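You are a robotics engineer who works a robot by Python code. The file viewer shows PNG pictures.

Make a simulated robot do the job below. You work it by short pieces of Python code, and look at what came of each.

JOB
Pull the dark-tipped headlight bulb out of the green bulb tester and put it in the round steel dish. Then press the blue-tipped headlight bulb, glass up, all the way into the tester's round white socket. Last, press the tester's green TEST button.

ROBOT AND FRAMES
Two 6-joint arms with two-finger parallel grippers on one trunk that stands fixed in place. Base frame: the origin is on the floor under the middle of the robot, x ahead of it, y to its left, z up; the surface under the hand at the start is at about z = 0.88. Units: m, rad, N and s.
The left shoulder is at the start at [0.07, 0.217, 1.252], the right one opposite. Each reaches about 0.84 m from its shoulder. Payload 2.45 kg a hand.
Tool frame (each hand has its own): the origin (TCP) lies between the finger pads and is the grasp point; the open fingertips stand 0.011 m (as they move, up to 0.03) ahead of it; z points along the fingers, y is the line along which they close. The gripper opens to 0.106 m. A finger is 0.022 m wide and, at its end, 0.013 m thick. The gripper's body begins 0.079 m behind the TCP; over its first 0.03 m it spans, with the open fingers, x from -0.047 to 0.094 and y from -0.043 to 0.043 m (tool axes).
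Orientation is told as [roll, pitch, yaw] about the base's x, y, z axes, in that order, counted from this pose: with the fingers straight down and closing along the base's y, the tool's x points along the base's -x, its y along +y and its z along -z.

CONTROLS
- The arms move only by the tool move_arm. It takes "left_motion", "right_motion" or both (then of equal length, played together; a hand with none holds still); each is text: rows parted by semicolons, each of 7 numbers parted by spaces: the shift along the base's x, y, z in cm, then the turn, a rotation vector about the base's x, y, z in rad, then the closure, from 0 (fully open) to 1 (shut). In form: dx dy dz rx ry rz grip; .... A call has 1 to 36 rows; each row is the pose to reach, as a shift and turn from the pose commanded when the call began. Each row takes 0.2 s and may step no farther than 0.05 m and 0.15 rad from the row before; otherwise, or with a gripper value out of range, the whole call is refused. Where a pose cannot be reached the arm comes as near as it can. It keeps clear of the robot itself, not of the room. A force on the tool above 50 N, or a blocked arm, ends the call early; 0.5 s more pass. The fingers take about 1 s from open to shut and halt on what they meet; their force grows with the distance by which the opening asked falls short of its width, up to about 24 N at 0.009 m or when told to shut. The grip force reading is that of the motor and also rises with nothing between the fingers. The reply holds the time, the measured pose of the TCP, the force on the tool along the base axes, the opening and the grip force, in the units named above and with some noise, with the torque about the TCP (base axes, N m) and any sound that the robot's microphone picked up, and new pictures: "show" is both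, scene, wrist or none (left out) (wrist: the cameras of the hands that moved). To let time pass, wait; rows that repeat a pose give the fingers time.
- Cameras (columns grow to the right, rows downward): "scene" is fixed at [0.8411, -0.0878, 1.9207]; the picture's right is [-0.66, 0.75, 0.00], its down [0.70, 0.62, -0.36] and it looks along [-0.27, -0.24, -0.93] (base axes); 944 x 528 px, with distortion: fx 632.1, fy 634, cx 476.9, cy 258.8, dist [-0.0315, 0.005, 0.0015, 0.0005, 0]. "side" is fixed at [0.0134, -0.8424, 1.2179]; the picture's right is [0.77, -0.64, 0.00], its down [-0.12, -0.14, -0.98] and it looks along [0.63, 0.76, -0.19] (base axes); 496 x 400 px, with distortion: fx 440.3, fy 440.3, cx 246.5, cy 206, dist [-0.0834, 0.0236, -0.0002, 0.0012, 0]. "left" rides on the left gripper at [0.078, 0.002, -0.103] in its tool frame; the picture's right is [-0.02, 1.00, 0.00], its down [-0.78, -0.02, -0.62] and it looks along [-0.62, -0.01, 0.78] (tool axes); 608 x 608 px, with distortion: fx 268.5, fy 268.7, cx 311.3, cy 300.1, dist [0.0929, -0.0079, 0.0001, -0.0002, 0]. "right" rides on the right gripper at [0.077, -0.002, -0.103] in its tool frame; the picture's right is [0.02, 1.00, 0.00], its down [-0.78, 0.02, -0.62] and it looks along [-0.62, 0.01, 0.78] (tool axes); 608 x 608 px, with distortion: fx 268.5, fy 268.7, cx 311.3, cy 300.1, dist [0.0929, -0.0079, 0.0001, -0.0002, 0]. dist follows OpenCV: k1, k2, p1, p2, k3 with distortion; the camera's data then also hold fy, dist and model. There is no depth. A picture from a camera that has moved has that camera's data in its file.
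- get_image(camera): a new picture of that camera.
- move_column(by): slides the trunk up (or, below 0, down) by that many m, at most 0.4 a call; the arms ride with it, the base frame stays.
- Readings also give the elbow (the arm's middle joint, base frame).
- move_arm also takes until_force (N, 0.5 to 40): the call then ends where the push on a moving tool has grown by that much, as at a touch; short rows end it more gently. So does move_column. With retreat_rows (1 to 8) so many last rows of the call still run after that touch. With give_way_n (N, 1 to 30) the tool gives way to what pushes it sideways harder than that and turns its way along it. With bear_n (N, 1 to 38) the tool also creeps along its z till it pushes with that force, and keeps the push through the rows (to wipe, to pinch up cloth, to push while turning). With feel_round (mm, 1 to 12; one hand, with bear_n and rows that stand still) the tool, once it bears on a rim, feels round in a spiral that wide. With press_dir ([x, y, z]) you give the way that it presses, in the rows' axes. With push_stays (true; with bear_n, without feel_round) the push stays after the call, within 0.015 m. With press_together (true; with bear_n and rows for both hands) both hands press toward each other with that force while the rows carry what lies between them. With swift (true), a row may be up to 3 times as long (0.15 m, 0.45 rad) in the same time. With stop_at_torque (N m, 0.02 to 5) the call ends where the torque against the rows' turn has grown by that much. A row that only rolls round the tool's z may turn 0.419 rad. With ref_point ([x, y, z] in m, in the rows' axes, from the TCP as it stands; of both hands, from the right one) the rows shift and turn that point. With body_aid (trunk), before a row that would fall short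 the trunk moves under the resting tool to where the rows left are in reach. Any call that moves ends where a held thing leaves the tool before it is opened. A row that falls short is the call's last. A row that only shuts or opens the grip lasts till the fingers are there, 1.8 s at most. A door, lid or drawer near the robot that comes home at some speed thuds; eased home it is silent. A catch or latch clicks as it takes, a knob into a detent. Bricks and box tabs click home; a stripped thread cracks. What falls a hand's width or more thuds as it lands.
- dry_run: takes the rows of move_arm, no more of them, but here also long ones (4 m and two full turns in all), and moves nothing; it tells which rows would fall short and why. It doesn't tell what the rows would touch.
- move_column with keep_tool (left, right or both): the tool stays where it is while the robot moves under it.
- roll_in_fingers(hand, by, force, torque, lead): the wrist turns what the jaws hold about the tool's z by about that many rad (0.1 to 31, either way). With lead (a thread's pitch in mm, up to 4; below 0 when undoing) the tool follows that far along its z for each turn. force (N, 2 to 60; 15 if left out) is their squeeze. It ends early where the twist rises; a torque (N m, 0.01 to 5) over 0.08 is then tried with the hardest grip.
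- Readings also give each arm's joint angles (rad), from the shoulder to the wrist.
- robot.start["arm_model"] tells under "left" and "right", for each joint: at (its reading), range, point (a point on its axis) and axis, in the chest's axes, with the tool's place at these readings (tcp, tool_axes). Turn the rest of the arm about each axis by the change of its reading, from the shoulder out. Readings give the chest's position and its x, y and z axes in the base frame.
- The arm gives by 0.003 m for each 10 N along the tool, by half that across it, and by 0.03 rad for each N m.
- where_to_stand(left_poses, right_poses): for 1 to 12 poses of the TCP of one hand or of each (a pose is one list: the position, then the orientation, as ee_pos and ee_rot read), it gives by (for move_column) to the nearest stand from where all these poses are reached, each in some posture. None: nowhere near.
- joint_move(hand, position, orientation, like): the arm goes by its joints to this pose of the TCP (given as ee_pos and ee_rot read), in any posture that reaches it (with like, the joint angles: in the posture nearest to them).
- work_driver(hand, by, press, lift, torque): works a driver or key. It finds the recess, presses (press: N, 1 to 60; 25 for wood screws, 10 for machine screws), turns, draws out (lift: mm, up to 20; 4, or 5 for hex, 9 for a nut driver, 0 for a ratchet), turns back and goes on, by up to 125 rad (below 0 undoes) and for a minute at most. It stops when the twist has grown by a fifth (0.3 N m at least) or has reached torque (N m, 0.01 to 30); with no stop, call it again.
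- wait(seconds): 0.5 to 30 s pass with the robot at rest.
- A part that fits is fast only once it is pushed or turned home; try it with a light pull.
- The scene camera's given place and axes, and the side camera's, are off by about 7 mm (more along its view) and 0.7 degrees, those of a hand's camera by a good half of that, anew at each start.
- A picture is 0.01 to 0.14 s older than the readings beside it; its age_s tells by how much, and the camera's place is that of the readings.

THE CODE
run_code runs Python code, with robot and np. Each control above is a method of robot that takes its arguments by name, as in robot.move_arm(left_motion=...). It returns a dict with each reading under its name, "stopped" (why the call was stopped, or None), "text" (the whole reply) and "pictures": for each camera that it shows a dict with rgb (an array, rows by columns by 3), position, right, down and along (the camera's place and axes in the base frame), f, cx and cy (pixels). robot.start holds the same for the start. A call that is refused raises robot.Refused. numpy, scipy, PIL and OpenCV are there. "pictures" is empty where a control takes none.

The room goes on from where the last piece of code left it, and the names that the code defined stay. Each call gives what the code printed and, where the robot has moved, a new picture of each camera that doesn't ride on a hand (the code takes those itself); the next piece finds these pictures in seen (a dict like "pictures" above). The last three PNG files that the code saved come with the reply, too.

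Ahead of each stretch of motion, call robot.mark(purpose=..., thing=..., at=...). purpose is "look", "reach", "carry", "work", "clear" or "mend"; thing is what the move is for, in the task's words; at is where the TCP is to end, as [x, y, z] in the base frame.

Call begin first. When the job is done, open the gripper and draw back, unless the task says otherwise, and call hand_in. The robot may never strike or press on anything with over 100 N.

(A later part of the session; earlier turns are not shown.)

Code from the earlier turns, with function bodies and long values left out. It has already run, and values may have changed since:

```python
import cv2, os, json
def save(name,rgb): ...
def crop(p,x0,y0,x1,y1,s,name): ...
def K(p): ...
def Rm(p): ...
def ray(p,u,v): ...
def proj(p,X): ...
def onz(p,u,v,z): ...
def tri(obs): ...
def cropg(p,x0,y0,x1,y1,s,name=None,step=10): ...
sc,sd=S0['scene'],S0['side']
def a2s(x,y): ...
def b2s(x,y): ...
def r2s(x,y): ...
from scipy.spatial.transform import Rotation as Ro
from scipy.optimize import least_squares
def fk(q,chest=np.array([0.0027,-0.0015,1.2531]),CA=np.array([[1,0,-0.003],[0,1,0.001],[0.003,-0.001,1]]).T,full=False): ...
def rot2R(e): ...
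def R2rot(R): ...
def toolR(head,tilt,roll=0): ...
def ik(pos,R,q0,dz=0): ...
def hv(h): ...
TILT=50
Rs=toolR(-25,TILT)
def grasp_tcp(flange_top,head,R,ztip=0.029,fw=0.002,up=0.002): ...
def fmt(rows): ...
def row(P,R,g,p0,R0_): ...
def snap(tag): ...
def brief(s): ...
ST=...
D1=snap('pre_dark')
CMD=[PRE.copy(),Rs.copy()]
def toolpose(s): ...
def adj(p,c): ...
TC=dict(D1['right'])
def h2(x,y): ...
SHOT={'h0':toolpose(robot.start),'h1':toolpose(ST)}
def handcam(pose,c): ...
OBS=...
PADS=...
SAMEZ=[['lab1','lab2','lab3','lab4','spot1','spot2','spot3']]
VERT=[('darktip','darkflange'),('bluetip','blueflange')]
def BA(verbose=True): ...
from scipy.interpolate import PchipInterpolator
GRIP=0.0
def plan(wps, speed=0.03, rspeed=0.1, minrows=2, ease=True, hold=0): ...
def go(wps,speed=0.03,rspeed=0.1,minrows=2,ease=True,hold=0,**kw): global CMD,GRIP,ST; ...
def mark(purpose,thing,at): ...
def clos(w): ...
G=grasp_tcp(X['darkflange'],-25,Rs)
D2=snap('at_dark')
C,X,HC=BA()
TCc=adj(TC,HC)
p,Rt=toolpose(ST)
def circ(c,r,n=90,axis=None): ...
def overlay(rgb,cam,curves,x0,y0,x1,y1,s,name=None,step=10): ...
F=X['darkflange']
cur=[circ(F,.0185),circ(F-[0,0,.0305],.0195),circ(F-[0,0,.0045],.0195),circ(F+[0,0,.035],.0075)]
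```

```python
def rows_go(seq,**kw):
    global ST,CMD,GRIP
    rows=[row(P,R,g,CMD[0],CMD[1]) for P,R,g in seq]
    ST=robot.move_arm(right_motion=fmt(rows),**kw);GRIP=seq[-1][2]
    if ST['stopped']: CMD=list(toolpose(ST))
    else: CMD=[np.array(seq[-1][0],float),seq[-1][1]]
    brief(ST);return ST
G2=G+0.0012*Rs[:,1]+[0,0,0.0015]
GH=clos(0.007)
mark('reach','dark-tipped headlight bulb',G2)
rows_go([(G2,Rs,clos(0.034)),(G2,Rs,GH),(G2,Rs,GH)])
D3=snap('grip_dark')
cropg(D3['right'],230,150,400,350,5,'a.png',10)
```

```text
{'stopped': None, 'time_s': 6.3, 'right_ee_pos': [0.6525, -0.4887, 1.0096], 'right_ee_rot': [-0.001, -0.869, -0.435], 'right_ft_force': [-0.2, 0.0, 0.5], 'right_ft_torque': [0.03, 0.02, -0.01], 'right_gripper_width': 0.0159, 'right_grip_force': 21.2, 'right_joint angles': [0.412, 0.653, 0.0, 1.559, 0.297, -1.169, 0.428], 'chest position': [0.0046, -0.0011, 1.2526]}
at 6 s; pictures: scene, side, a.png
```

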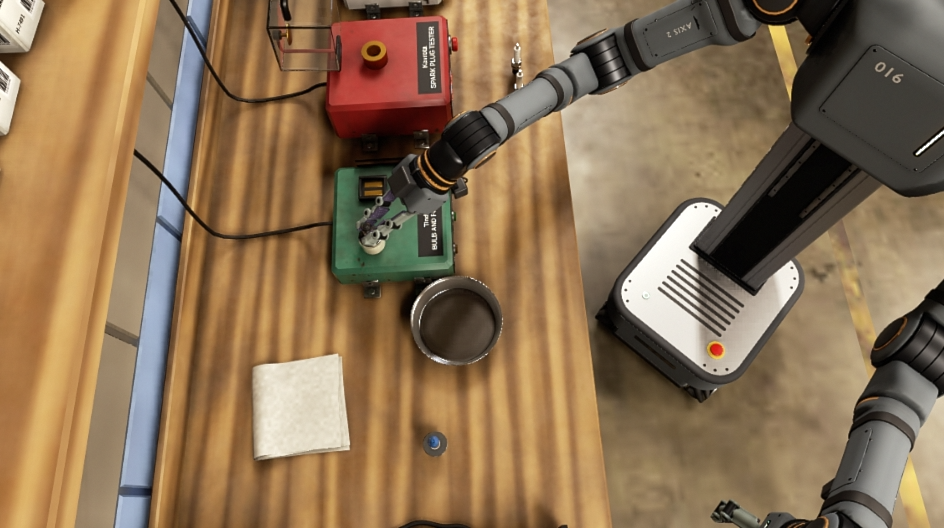

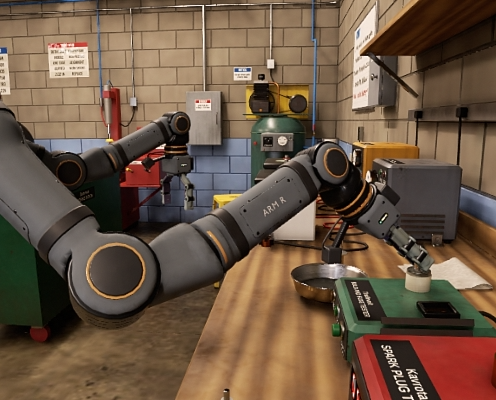

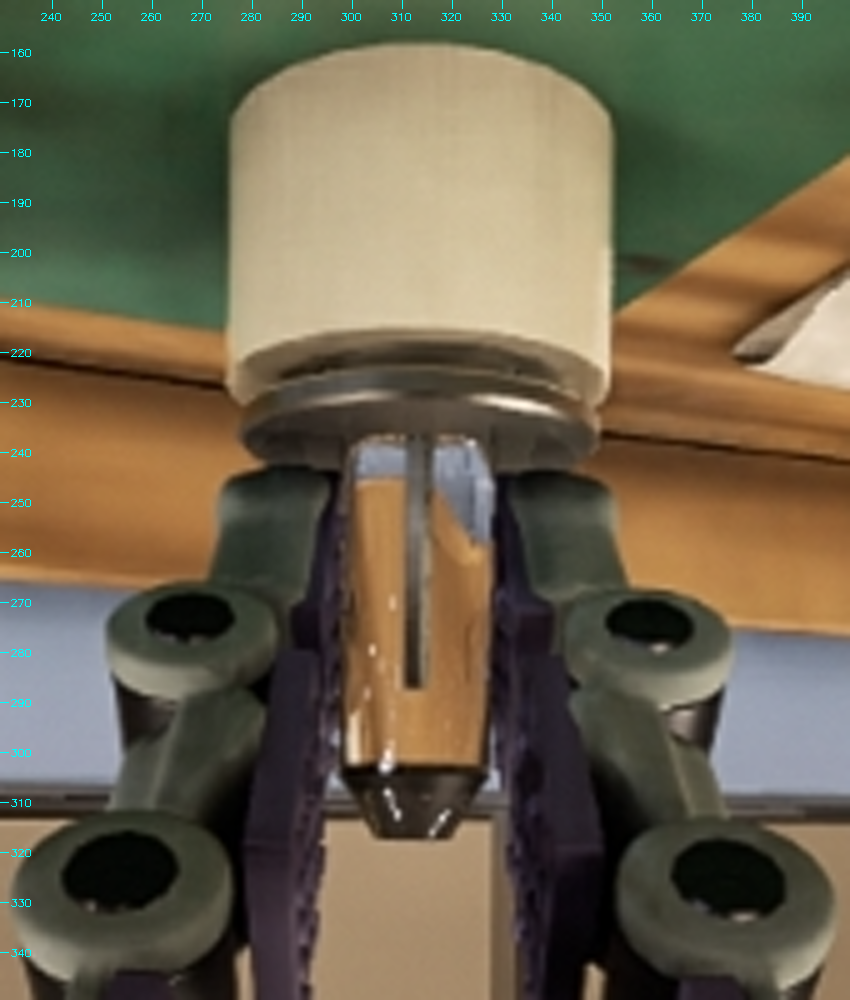

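```python
SEAT=toolpose(ST)
mark('work','dark-tipped headlight bulb',G2+[0,0,.05])
rows_go([(G2+[0,0,z],Rs,GH) for z in (.002,.005,.009,.014,.020,.027,.035,.043,.05)])
print(ST['text'][-300:])
D4=snap('pulled')
cropg(D4['right'],230,60,400,350,4,'a.png',10)
cropg(D4['side'],370,190,470,310,8,'b.png',10)
```

```text
{'stopped': None, 'time_s': 8.7, 'right_ee_pos': [0.6525, -0.4872, 1.0602], 'right_ee_rot': [-0.001, -0.869, -0.435], 'right_ft_force': [0.5, -0.1, -0.9], 'right_ft_torque': [-0.03, 0.01, 0.03], 'right_gripper_width': 0.0159, 'right_grip_force': 20.6, 'right_joint angles': [0.497, 0.679, 0.0, 1.599, 0.33, -1.29, 0.41], 'chest position': [0.0047, -0.0012, 1.2526]}
0.0, 1.599, 0.33, -1.29, 0.41]
right_elbow: [0.2064, -0.4047, 1.0619]
right joints allow a turn about the tool's z of: [2.618, -3.316]
trunk travel left (down, up): [-0.725, 0.215]
chest position: [0.0047, -0.0012, 1.2526]
chest axes: [[1.0, 0.0, -0.0038], [0.0, 1.0, 0.0009], [0.0038, -0.0009, 1.0]]
at 9 s; pictures: scene, side, a.png, b.png
```

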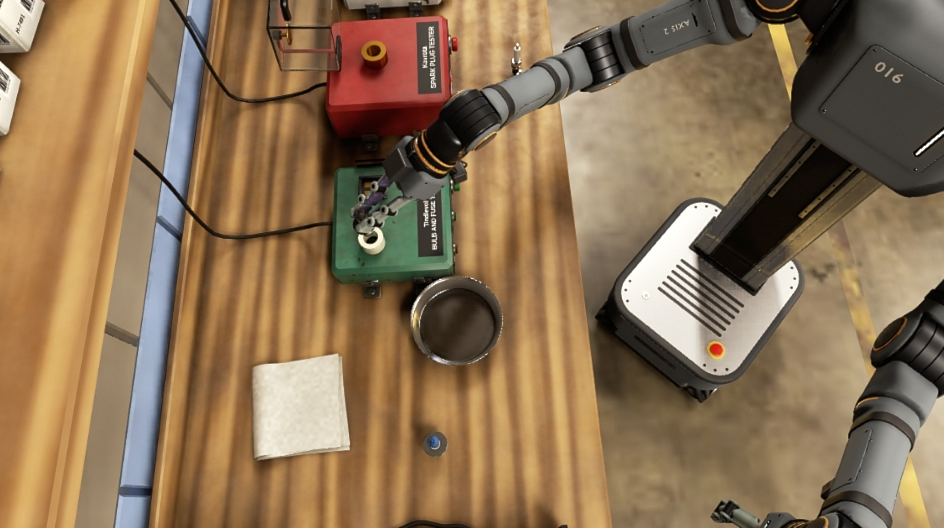

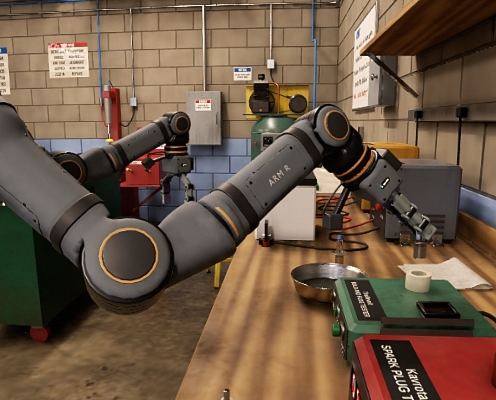

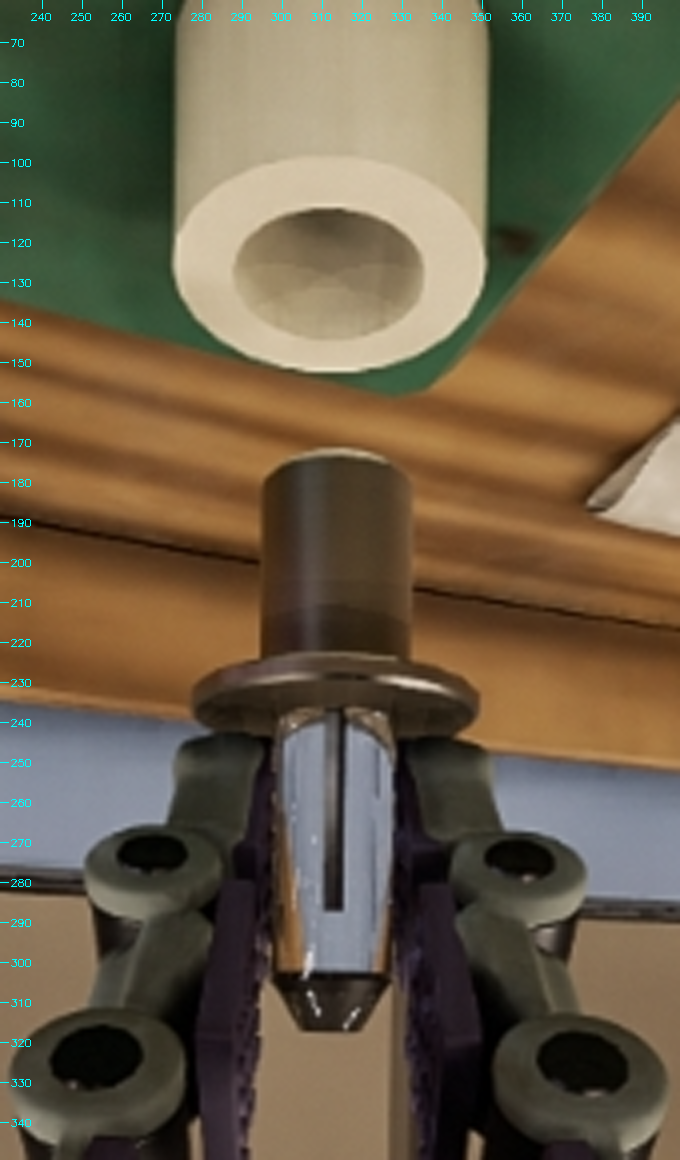

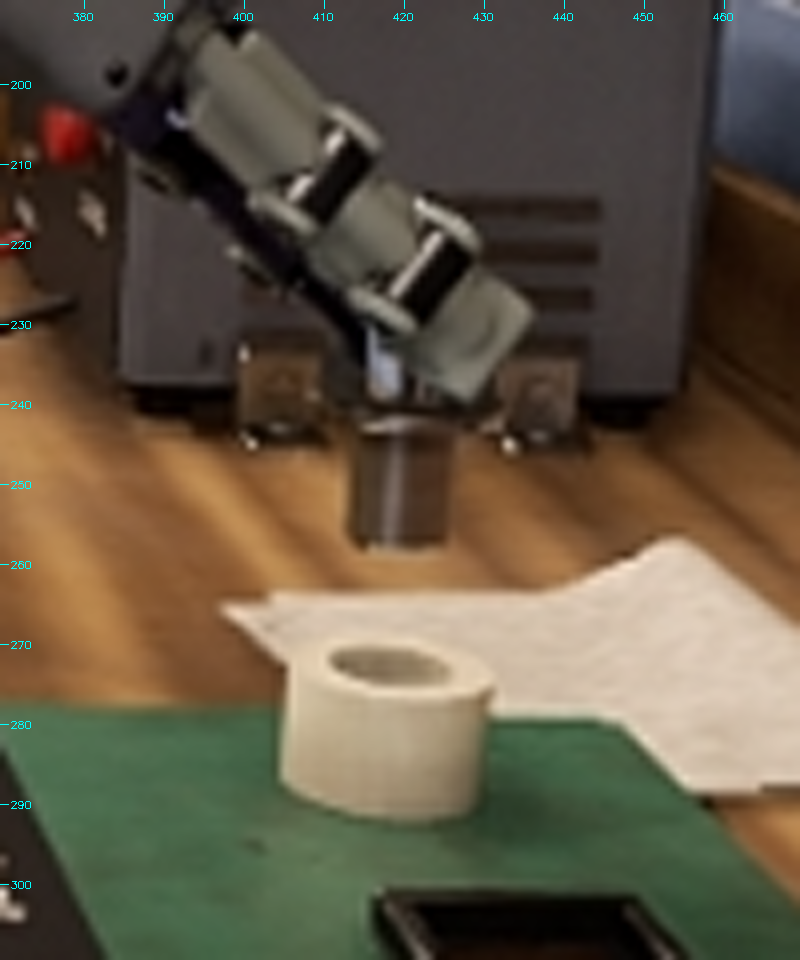

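```python
SHOT4=toolpose(ST)
def fitcirc(obs,x0):
    def f(x):
        r=[]
        for cam,pts_ in obs:
            uv=proj(cam,circ(x[:3],x[3],1500))
            for q in pts_: r.append(np.min(np.linalg.norm(uv-np.array(q),axis=1)))
        return np.array(r)
    s=least_squares(f,x0,x_scale=.001,diff_step=2e-4);return s.x,np.round(s.fun,1)
obs=[(C['sc'],[a2s(444,715),a2s(812,725),a2s(630,544),a2s(630,901)]),(C['h0'],[r2s(614,560),r2s(981,535),r2s(780,689),r2s(820,411)]),(C['h1'],[(495,65),(545,107.5),(510,98)]),(C['sd'],[b2s(55,318),b2s(230,264),b2s(200,398)])]
dish,res=fitcirc(obs,[0.659,-0.30,0.915,0.075]);print(dish,res)
overlay(sc,C['sc'],[circ(dish[:3],dish[3]),circ([*dish[:2],.882],.062)],400,260,520,380,7,'a.png')
Rd=toolR(-10,TILT)
FIN=SEAT[1].T@(X['darkflange']-SEAT[0]);print(FIN)
Gd=np.r_[dish[:2],0.882+0.030]-Rd@FIN;print(Gd)
```

```text
[ 0.6634 -0.3091  0.9207  0.075 ] [0.3 0.2 0.1 0.2 0.1 0.1 0.1 0.  0.1 0.7 0.3 0.5 0.1 1.4]
[ 0.0149 -0.0005  0.0293]
[ 0.6508 -0.3064  0.9423]
at 9 s; pictures: a.png
```

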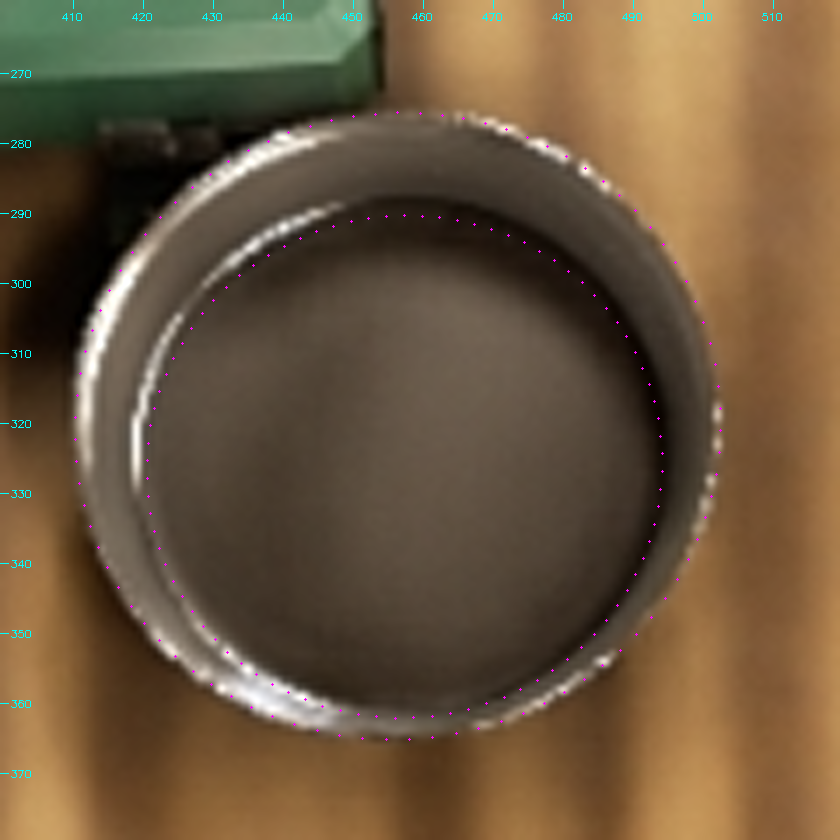

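```python
mark('carry','dark-tipped headlight bulb',Gd)
go([(np.array([0.652,-0.41,1.062]),toolR(-18,TILT),GH),(np.array([0.651,-0.325,1.03]),toolR(-11,TILT),GH),(Gd+[0,0,.02],Rd,GH)],speed=0.032)
D5=snap('over_dish')
cropg(D5['right'],130,60,500,350,3,'a.png',20)
```

```text
{'stopped': None, 'time_s': 11.5, 'right_ee_pos': [0.6522, -0.3046, 0.9608], 'right_ee_rot': [0.005, -0.874, -0.177], 'right_ft_force': [-0.4, 0.5, 0.3], 'right_ft_torque': [0.05, -0.01, -0.03], 'right_gripper_width': 0.0159, 'right_grip_force': 20.7, 'right_joint angles': [0.297, 0.222, 0.0, 1.747, 0.061, -1.18, 0.211], 'chest position': [0.0046, -0.0006, 1.252]}
at 12 s; pictures: scene, side, a.png
```

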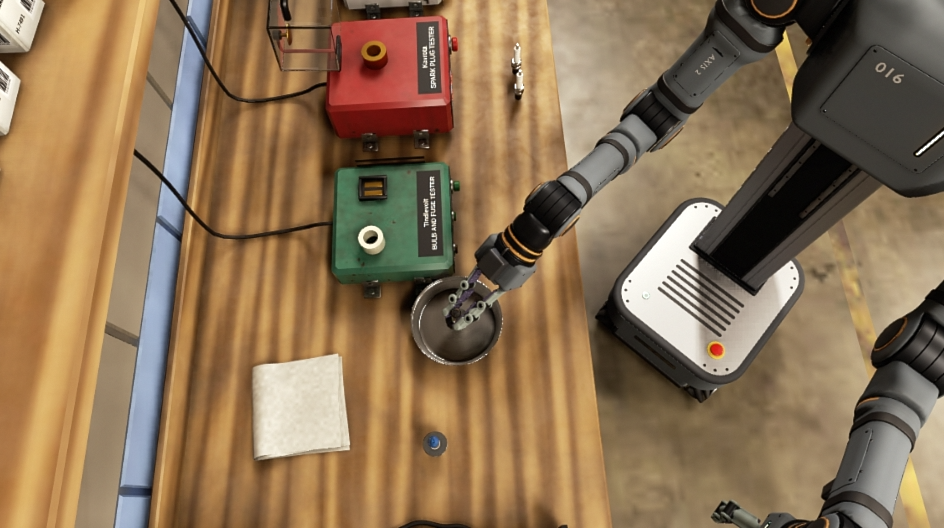

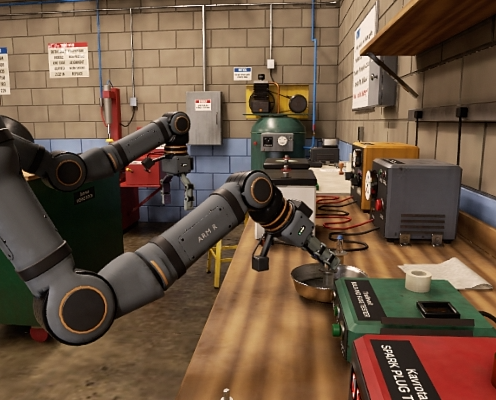

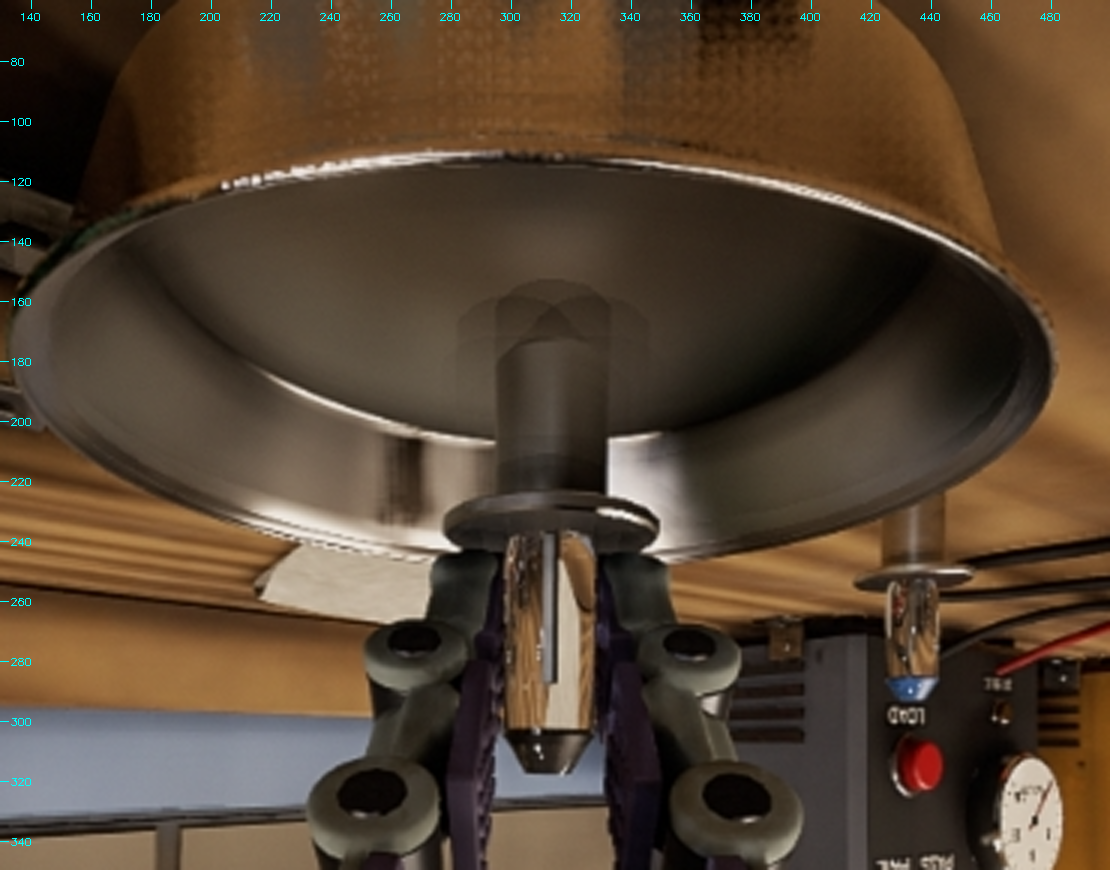

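```python
SHOT['h5']=toolpose(ST)
b=CMD[0].copy()
mark('carry','dark-tipped headlight bulb',Gd)
rows_go([(b-[0,0,z],Rd,GH) for z in (.004,.008,.011,.013,.015,.017,.019,.021,.023,.025)],until_force=2.5)
D6=snap('down_dish')
cropg(D6['right'],130,60,500,350,3,'a.png',20)
cropg(D5['right'],400,210,470,305,10,'b.png',5)
```

```text
{'stopped': "stopped in row 5 (right hand): the force on the tool changed by as much as was asked; the commanded pose now lies on the row's line, as far along as the tool got", 'time_s': 13.1, 'right_ee_pos': [0.6515, -0.3069, 0.9536], 'right_ee_rot': [0.005, -0.874, -0.177], 'right_ft_force': [0.0, 0.1, 1.1], 'right_ft_torque': [-0.01, -0.05, -0.01], 'right_gripper_width': 0.0159, 'right_grip_force': 21.2, 'right_joint angles': [0.286, 0.223, 0.0, 1.733, 0.061, -1.155, 0.213], 'chest position': [0.0046, -0.0005, 1.252]}
at 13 s; pictures: scene, side, a.png, b.png
```

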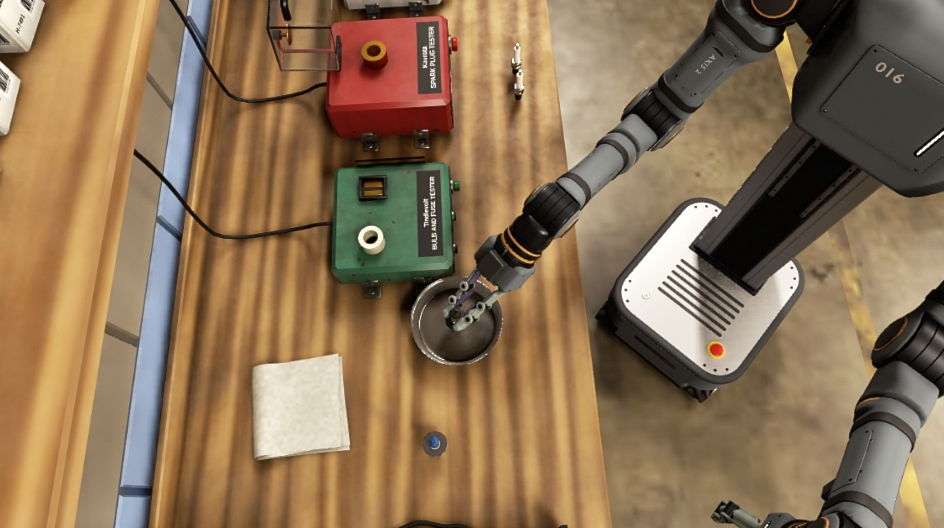

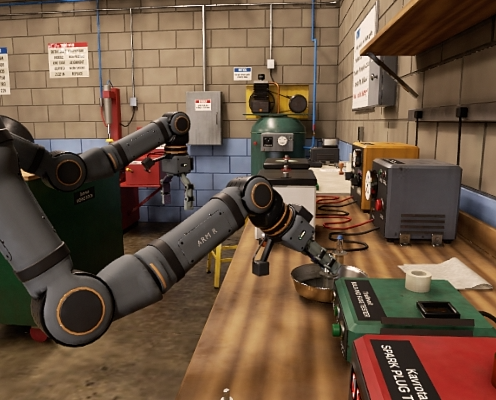

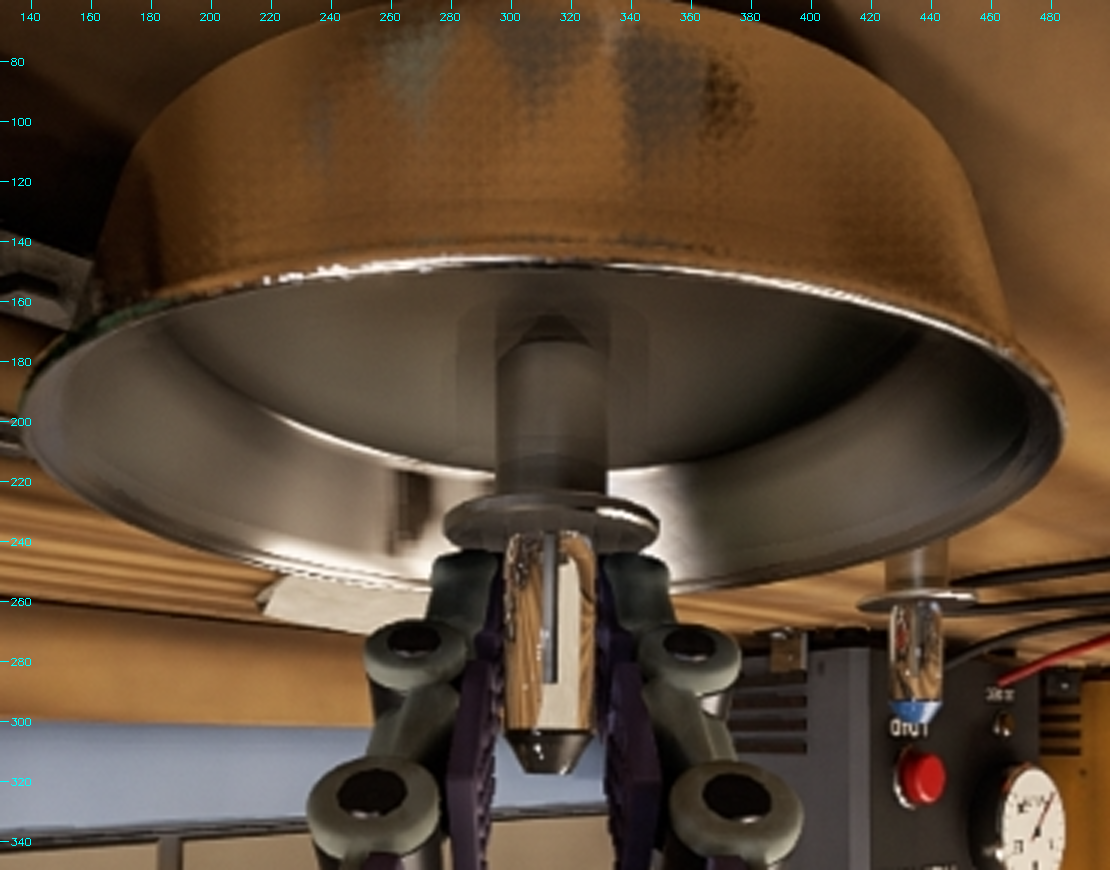

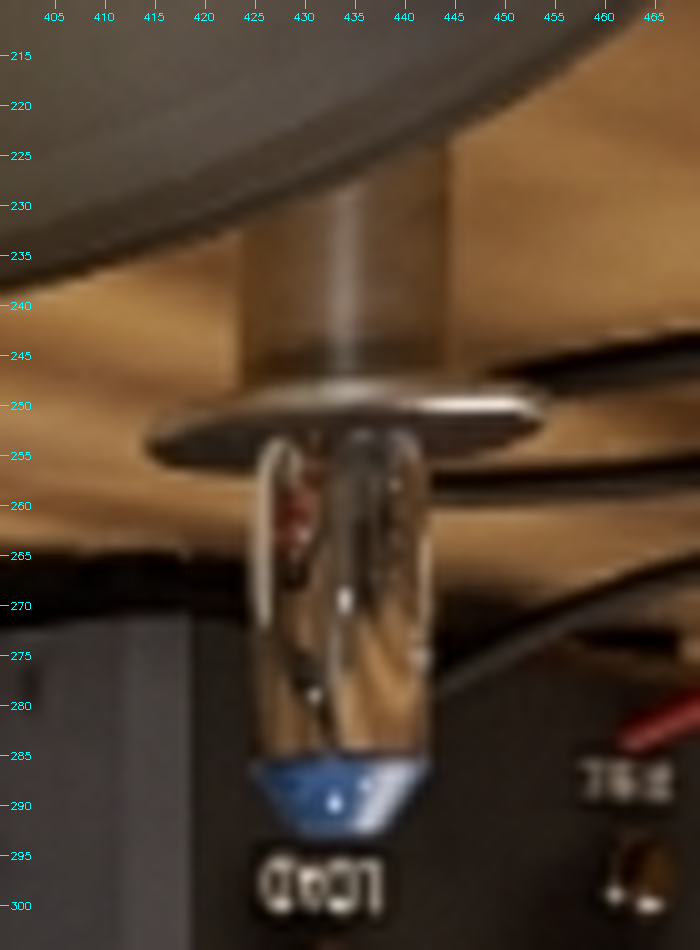

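```python
SHOT['h6']=toolpose(ST)
OBS['blueflange'].append(('h5',433.9,253.1));OBS['bluetip'].append(('h5',433.4,288.5))
C,X,HC=BA(False);print(X['blueflange'],X['bluetip'],X['darkflange'],X['button'],HC)
def g3(x,y): return 130+x/3-.33,60+y/3-.33
obs=[(C['sc'],[a2s(478,745),a2s(630,592),a2s(783,735)]),(C['h5'],[g3(150,285),g3(250,365),g3(460,438),g3(640,437),g3(800,380),g3(920,280)]),(C['h6'],[g3(250,403),g3(460,470),g3(640,470),g3(800,420)])]
print(fitcirc(obs,[0.6634,-0.3091,0.89,0.063]))
print(ST['text'])
```

```text
[ 0.829  -0.2039  0.9089] [ 0.8289 -0.2039  0.9457] [ 0.6643 -0.4948  0.9792] [ 0.4835 -0.4698  0.924 ] [-0.0017 -0.0012  0.0018  0.0027 -0.0025 -0.0022]
(array([ 0.6631, -0.3103,  0.8922,  0.0625]), array([0.4, 0.2, 0.9, 0.3, 1.1, 0.2, 0.6, 1. , 0.4, 1.1, 1. , 0.9, 1.4]))
time_s: 13.1
left_ee_pos: [0.6413, 0.2167, 0.9927]
left_ee_rot: [0.0, 0.001, 0.001]
left_ft_force: [1.2, -0.1, -0.1]
left_ft_torque: [0.04, -0.05, -0.02]
left_gripper_width: 0.1057
left_grip_force: 0.1
left_joint angles: [0.962, 0.0, 0.0, 1.031, 0.0, -1.991, 0.002]
left_elbow: [0.3315, 0.2155, 1.1072]
right_ee_pos: [0.6515, -0.3069, 0.9536]
right_ee_rot: [0.005, -0.874, -0.177]
right_ft_force: [0.0, 0.1, 1.1]
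right_ft_torque: [-0.01, -0.05, -0.01]
right_gripper_width: 0.0159
right_grip_force: 21.2
right_joint angles: [0.286, 0.223, 0.0, 1.733, 0.061, -1.155, 0.213]
right_elbow: [0.1776, -0.2828, 0.9836]
right joints allow a turn about the tool's z of: [2.793, -3.142]
trunk travel left (down, up): [-0.725, 0.215]
chest position: [0.0046, -0.0005, 1.252]
chest axes: [[1.0, 0.0, -0.0036], [0.0, 1.0, 0.0003], [0.0036, -0.0003, 1.0]]
stopped in row 5 (right hand): the force on the tool changed by as much as was asked; the commanded pose now lies on the row's line, as far along as the tool got
at 13 s; pictures: none, as the robot has not moved
```

```python
GO=clos(0.046)
b=CMD[0].copy();CMD[1]=Rd
mark('clear','dark-tipped headlight bulb',b+[-.004,0,.05])
rows_go([(b,Rd,GO)]+[(b+[-.08*z,0,z],Rd,GO) for z in (.008,.026,.05)])
FINb=np.array([0.0142,0,0.0293])
Rb=toolR(-10,TILT);Gb=X['blueflange']-Rb@FINb;PREb=Gb-0.045*Rb[:,2];print(Gb,PREb)
mark('reach','blue-tipped headlight bulb',PREb)
go([(np.array([0.675,-0.262,1.018]),Rb,GO),(np.array([0.74,-0.2,1.0]),Rb,GO),(PREb,Rb,GO)],speed=0.032)
D7=snap('pre_blue')
cropg(D7['right'],230,130,400,350,5,'a.png',10)
cropg(D7['side'],270,190,400,320,7,'b.png',10)
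```

```text
{'stopped': None, 'time_s': 14.9, 'right_ee_pos': [0.6467, -0.306, 1.0019], 'right_ee_rot': [0.005, -0.874, -0.177], 'right_ft_force': [0.0, -0.4, 0.2], 'right_ft_torque': [0.01, 0.0, -0.02], 'right_gripper_width': 0.0454, 'right_grip_force': 0.1, 'right_joint angles': [0.342, 0.253, 0.0, 1.82, 0.093, -1.299, 0.216], 'chest position': [0.0047, -0.0006, 1.252]}
[ 0.8158 -0.2016  0.9386] [ 0.7819 -0.1956  0.9676]
{'stopped': None, 'time_s': 17.3, 'right_ee_pos': [0.7807, -0.1964, 0.9679], 'right_ee_rot': [0.003, -0.874, -0.175], 'right_ft_force': [0.2, 0.2, 1.0], 'right_ft_torque': [0.02, -0.02, 0.05], 'right_gripper_width': 0.0454, 'right_grip_force': 0.1, 'right_joint angles': [0.75, -0.101, 0.0, 1.075, -0.283, -0.972, 0.264], 'chest position': [0.005, -0.0001, 1.252]}
at 17 s; pictures: scene, side, a.png, b.png
```

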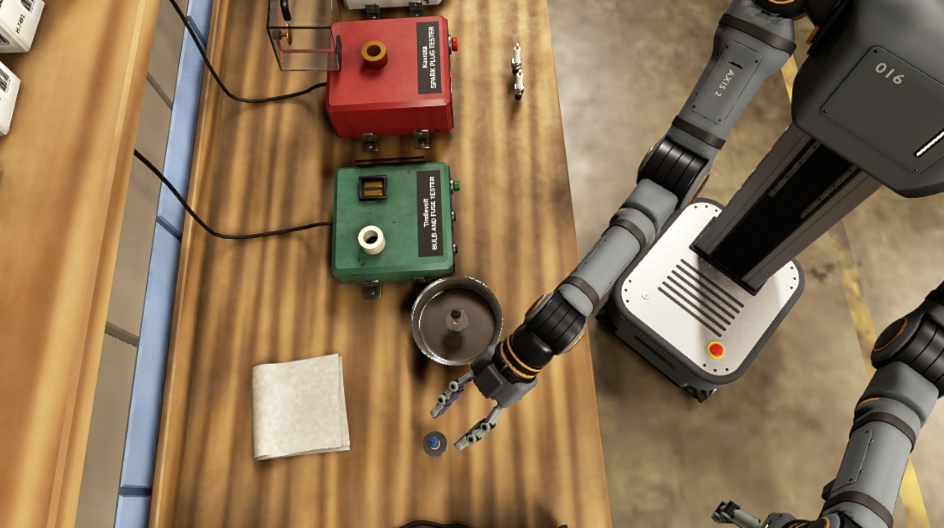

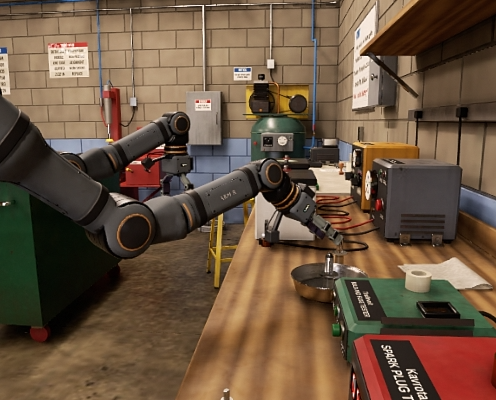

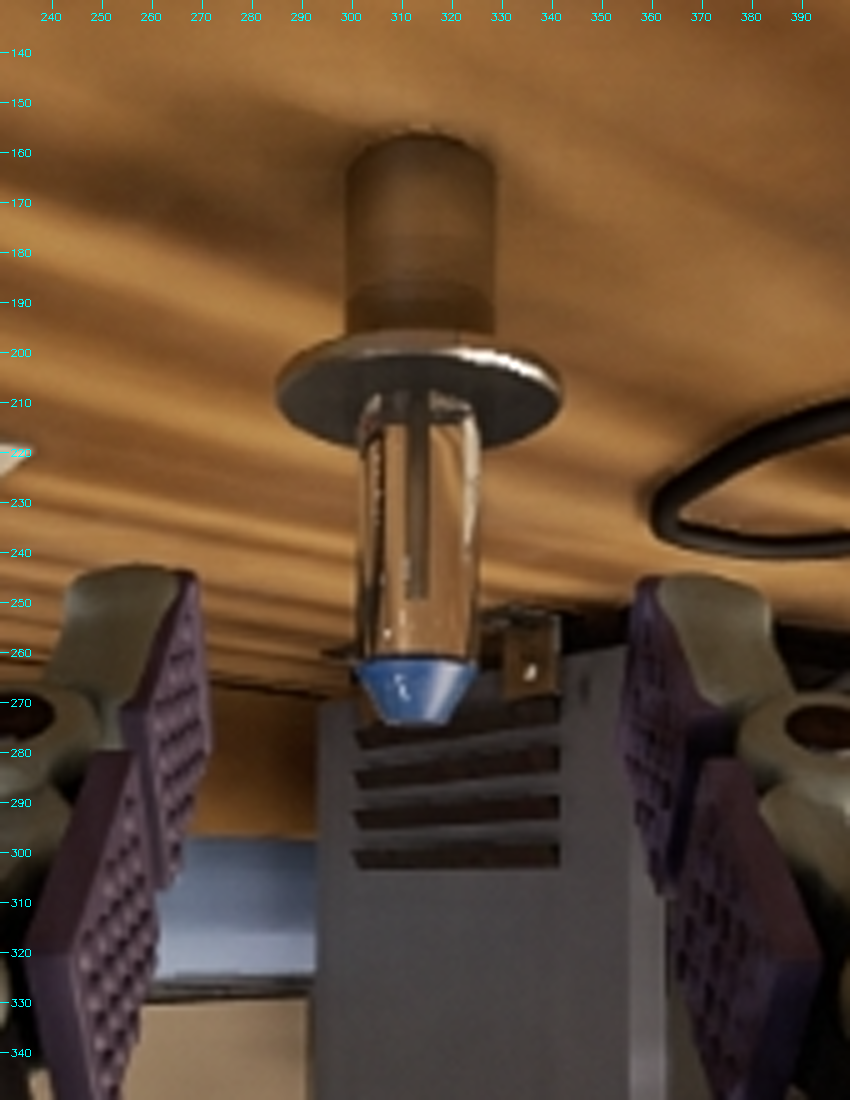

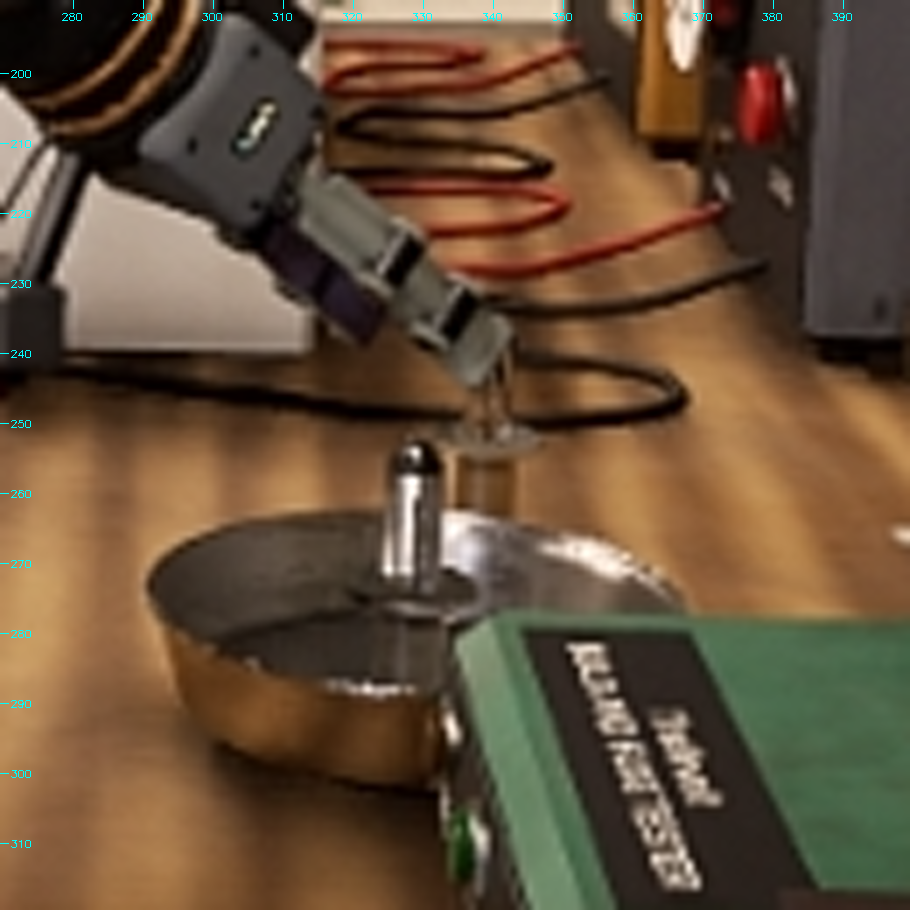

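```python
SHOT['h7']=toolpose(ST)
OBS['blueflange'].append(('h7',313.5,210.0));OBS['bluetip'].append(('h7',312.7,267.6))
C,X,HC=BA(False);print(X['blueflange'],X['bluetip'],X['darkflange'],X['button'],HC)
F=X['blueflange']
overlay(D7['right'],C['h7'],[circ(F,.0185),circ(F-[0,0,.03],.01),circ(F+[0,0,.035],.0075)],260,140,370,290,6,'b.png')
Gb=F-Rb@FINb;print(Gb)
mark('reach','blue-tipped headlight bulb',Gb)
go([(Gb,Rb,clos(0.036))],speed=0.014)
D8=snap('at_blue')
cropg(D8['right'],230,150,400,350,5,'a.png',10)
```

```text
[ 0.8295 -0.2041  0.9098] [ 0.8294 -0.2041  0.9471] [ 0.6646 -0.4949  0.9793] [ 0.4839 -0.4697  0.9241] [-0.0017 -0.0015  0.0021  0.0047 -0.0023 -0.0031]
[ 0.8164 -0.2017  0.9395]
{'stopped': None, 'time_s': 20.0, 'right_ee_pos': [0.816, -0.2026, 0.9389], 'right_ee_rot': [0.002, -0.871, -0.178], 'right_ft_force': [-0.1, 0.0, -0.7], 'right_ft_torque': [0.01, 0.0, -0.01], 'right_gripper_width': 0.036, 'right_grip_force': 0.1, 'right_joint angles': [0.925, -0.075, 0.0, 0.688, -0.3, -0.768, 0.337], 'chest position': [0.0061, 0.001, 1.2525]}
at 20 s; pictures: scene, side, b.png, a.png
```

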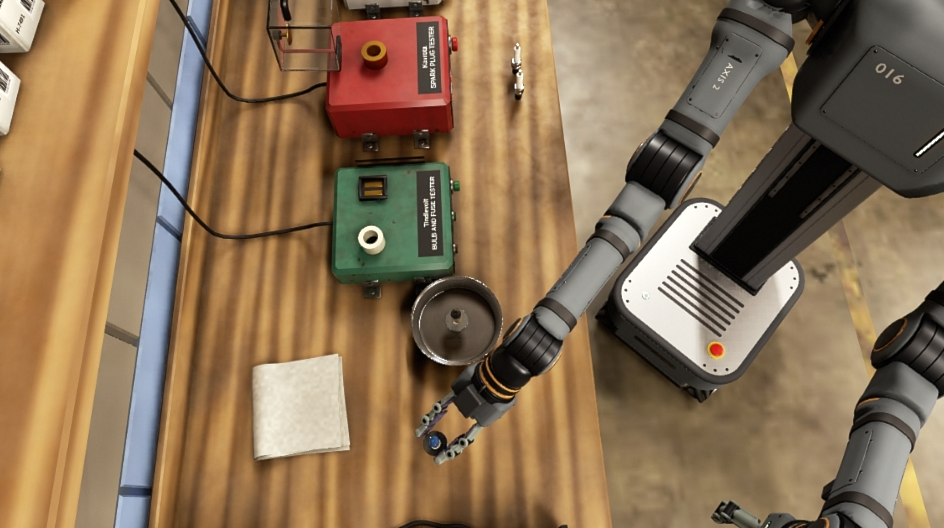

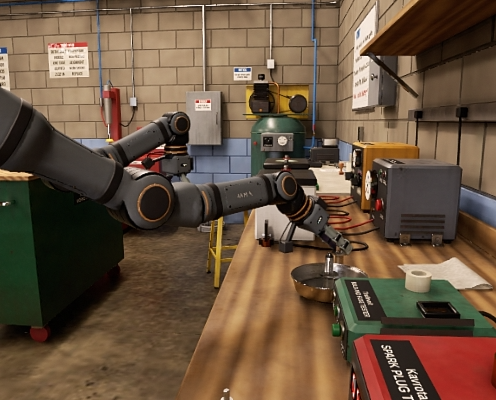

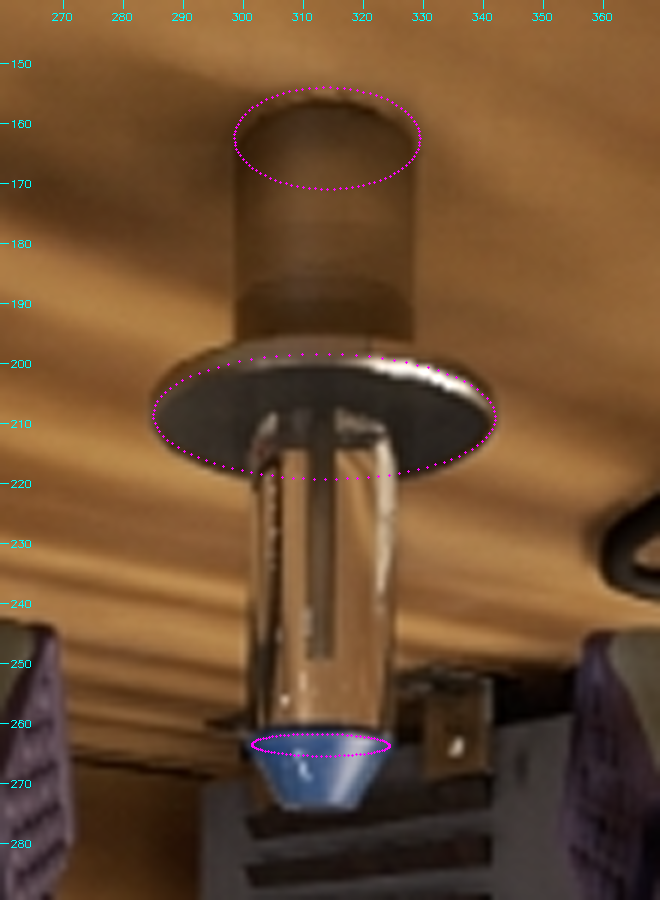

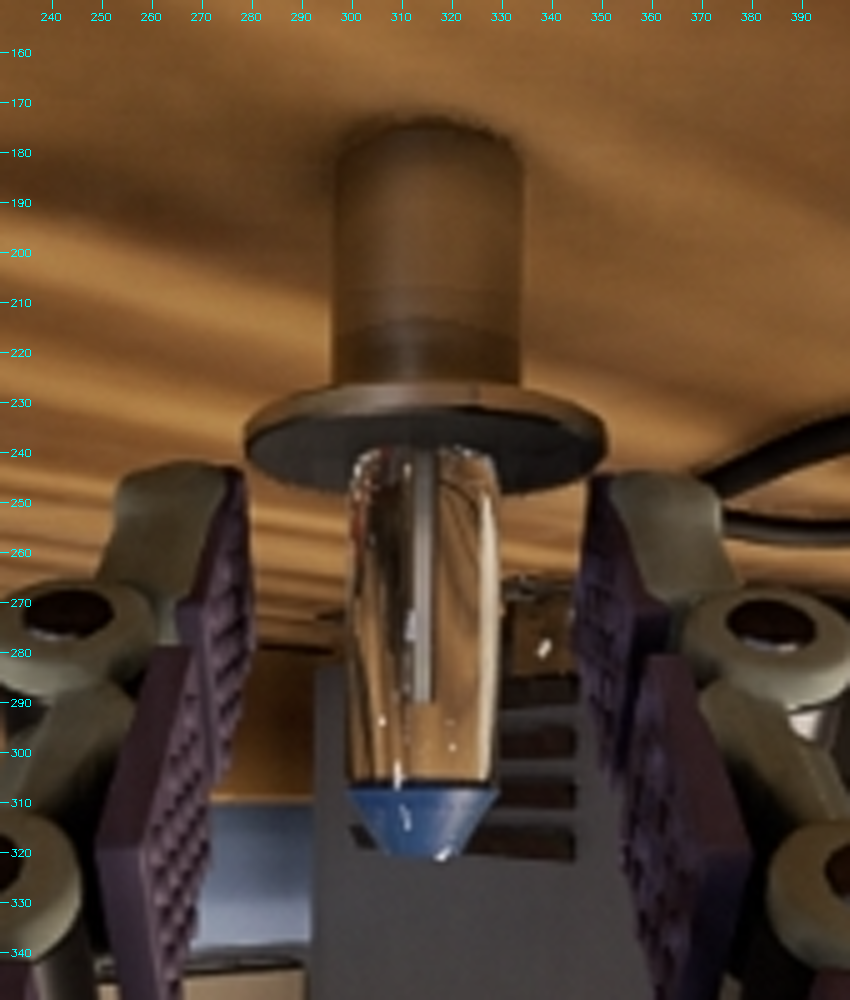

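```python
Gb2=Gb+0.0007*Rb[:,1]+[0,0,0.0003]
mark('reach','blue-tipped headlight bulb',Gb2)
rows_go([(Gb2,Rb,clos(0.031)),(Gb2,Rb,GH),(Gb2,Rb,GH)])
D9=snap('grip_blue')
save('a.png',np.hstack([cropg(D9['right'],260,160,370,330,6,None,10),cropg(D4['right'],260,160,370,330,6,None,10)]))
```

```text
{'stopped': None, 'time_s': 21.3, 'right_ee_pos': [0.8161, -0.2021, 0.9394], 'right_ee_rot': [0.0, -0.867, -0.174], 'right_ft_force': [-0.7, 0.1, -1.0], 'right_ft_torque': [-0.03, -0.04, 0.06], 'right_gripper_width': 0.0159, 'right_grip_force': 19.9, 'right_joint angles': [0.929, -0.075, 0.0, 0.684, -0.3, -0.771, 0.339], 'chest position': [0.0061, 0.001, 1.2525]}
at 21 s; pictures: scene, side, a.png
```

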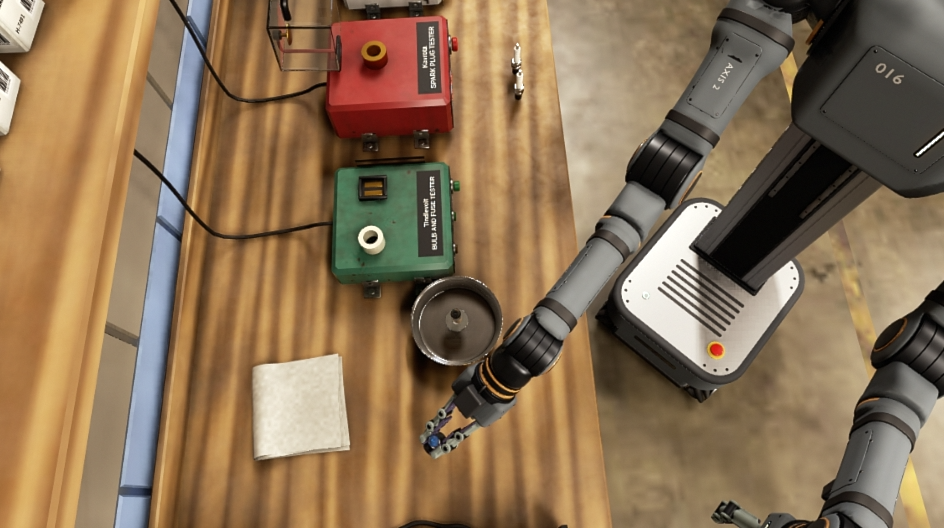

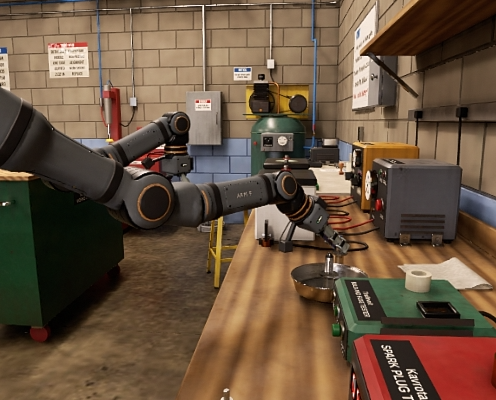

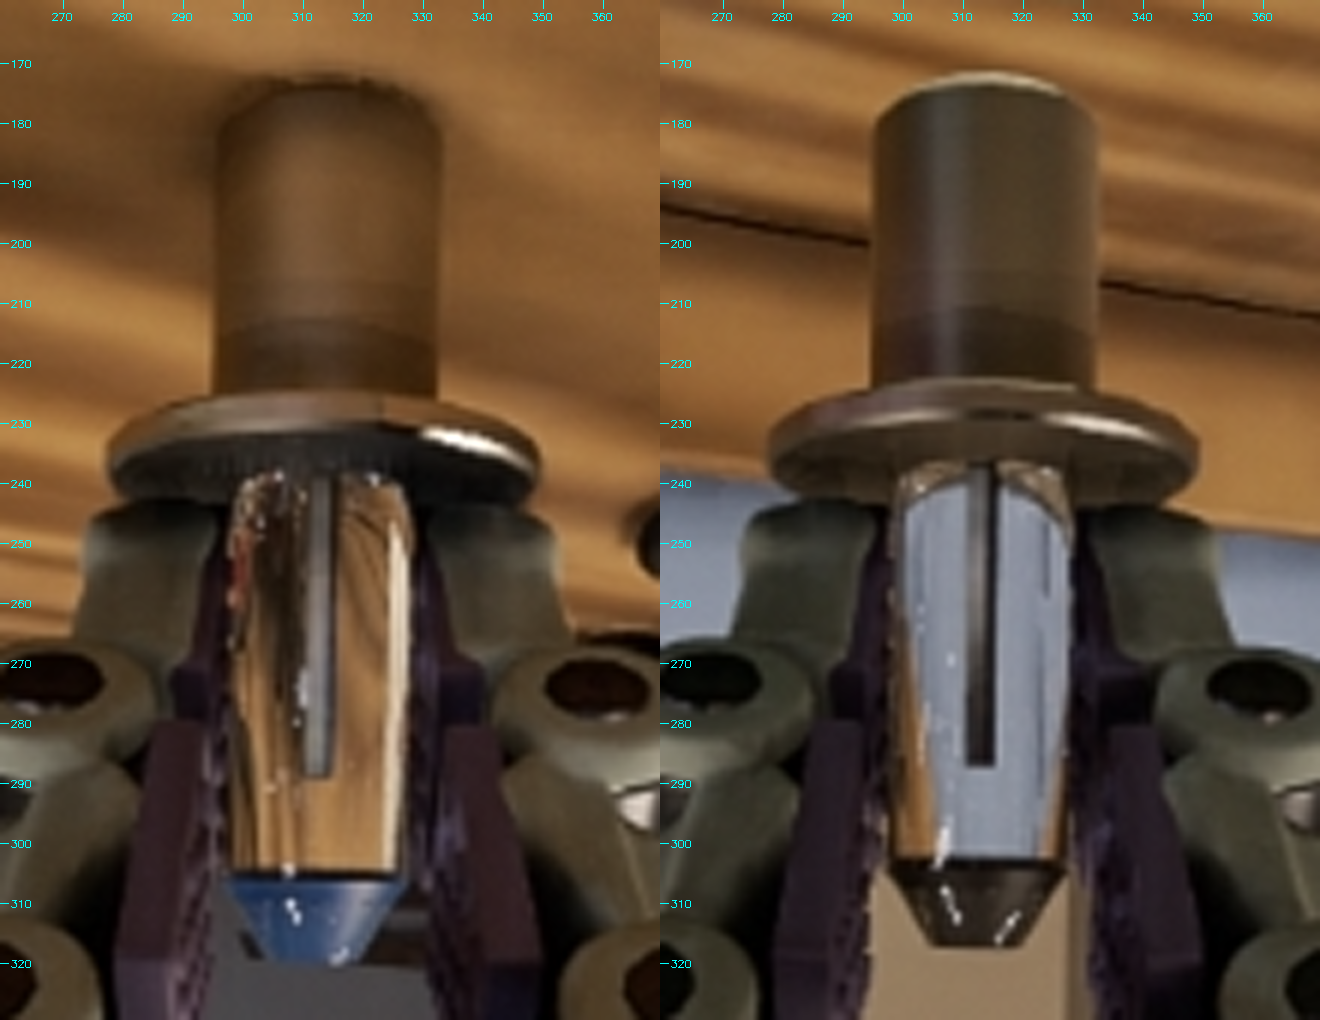

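```python
HOV=np.array([G2[0],G2[1],1.046]);print(G2,HOV)
mark('carry','blue-tipped headlight bulb',HOV)
go([(Gb2+[-.004,-.002,.045],Rb,GH),(np.array([0.765,-0.295,1.056]),toolR(-14,TILT),GH),(np.array([0.675,-0.455,1.066]),toolR(-23,TILT),GH),(HOV,Rs,GH)],speed=0.032)
D10=snap('hover')
save('a.png',np.hstack([cropg(D10['right'],260,80,370,330,5,None,10),cropg(D4['right'],260,80,370,330,5,None,10)]))
save('b.png',np.hstack([cropg(D10['side'],395,225,445,300,13,None,5),cropg(D4['side'],395,225,445,300,13,None,5)]))
```

```text
[ 0.6523 -0.4886  1.0106] [ 0.6523 -0.4886  1.046 ]
{'stopped': None, 'time_s': 25.6, 'right_ee_pos': [0.6505, -0.4865, 1.0448], 'right_ee_rot': [0.001, -0.868, -0.439], 'right_ft_force': [-0.6, -0.4, -0.5], 'right_ft_torque': [0.0, 0.01, 0.02], 'right_gripper_width': 0.0159, 'right_grip_force': 20.5, 'right_joint angles': [0.457, 0.679, 0.0, 1.6, 0.325, -1.253, 0.428], 'chest position': [0.0052, -0.0002, 1.2525]}
at 26 s; pictures: scene, side, a.png, b.png
```

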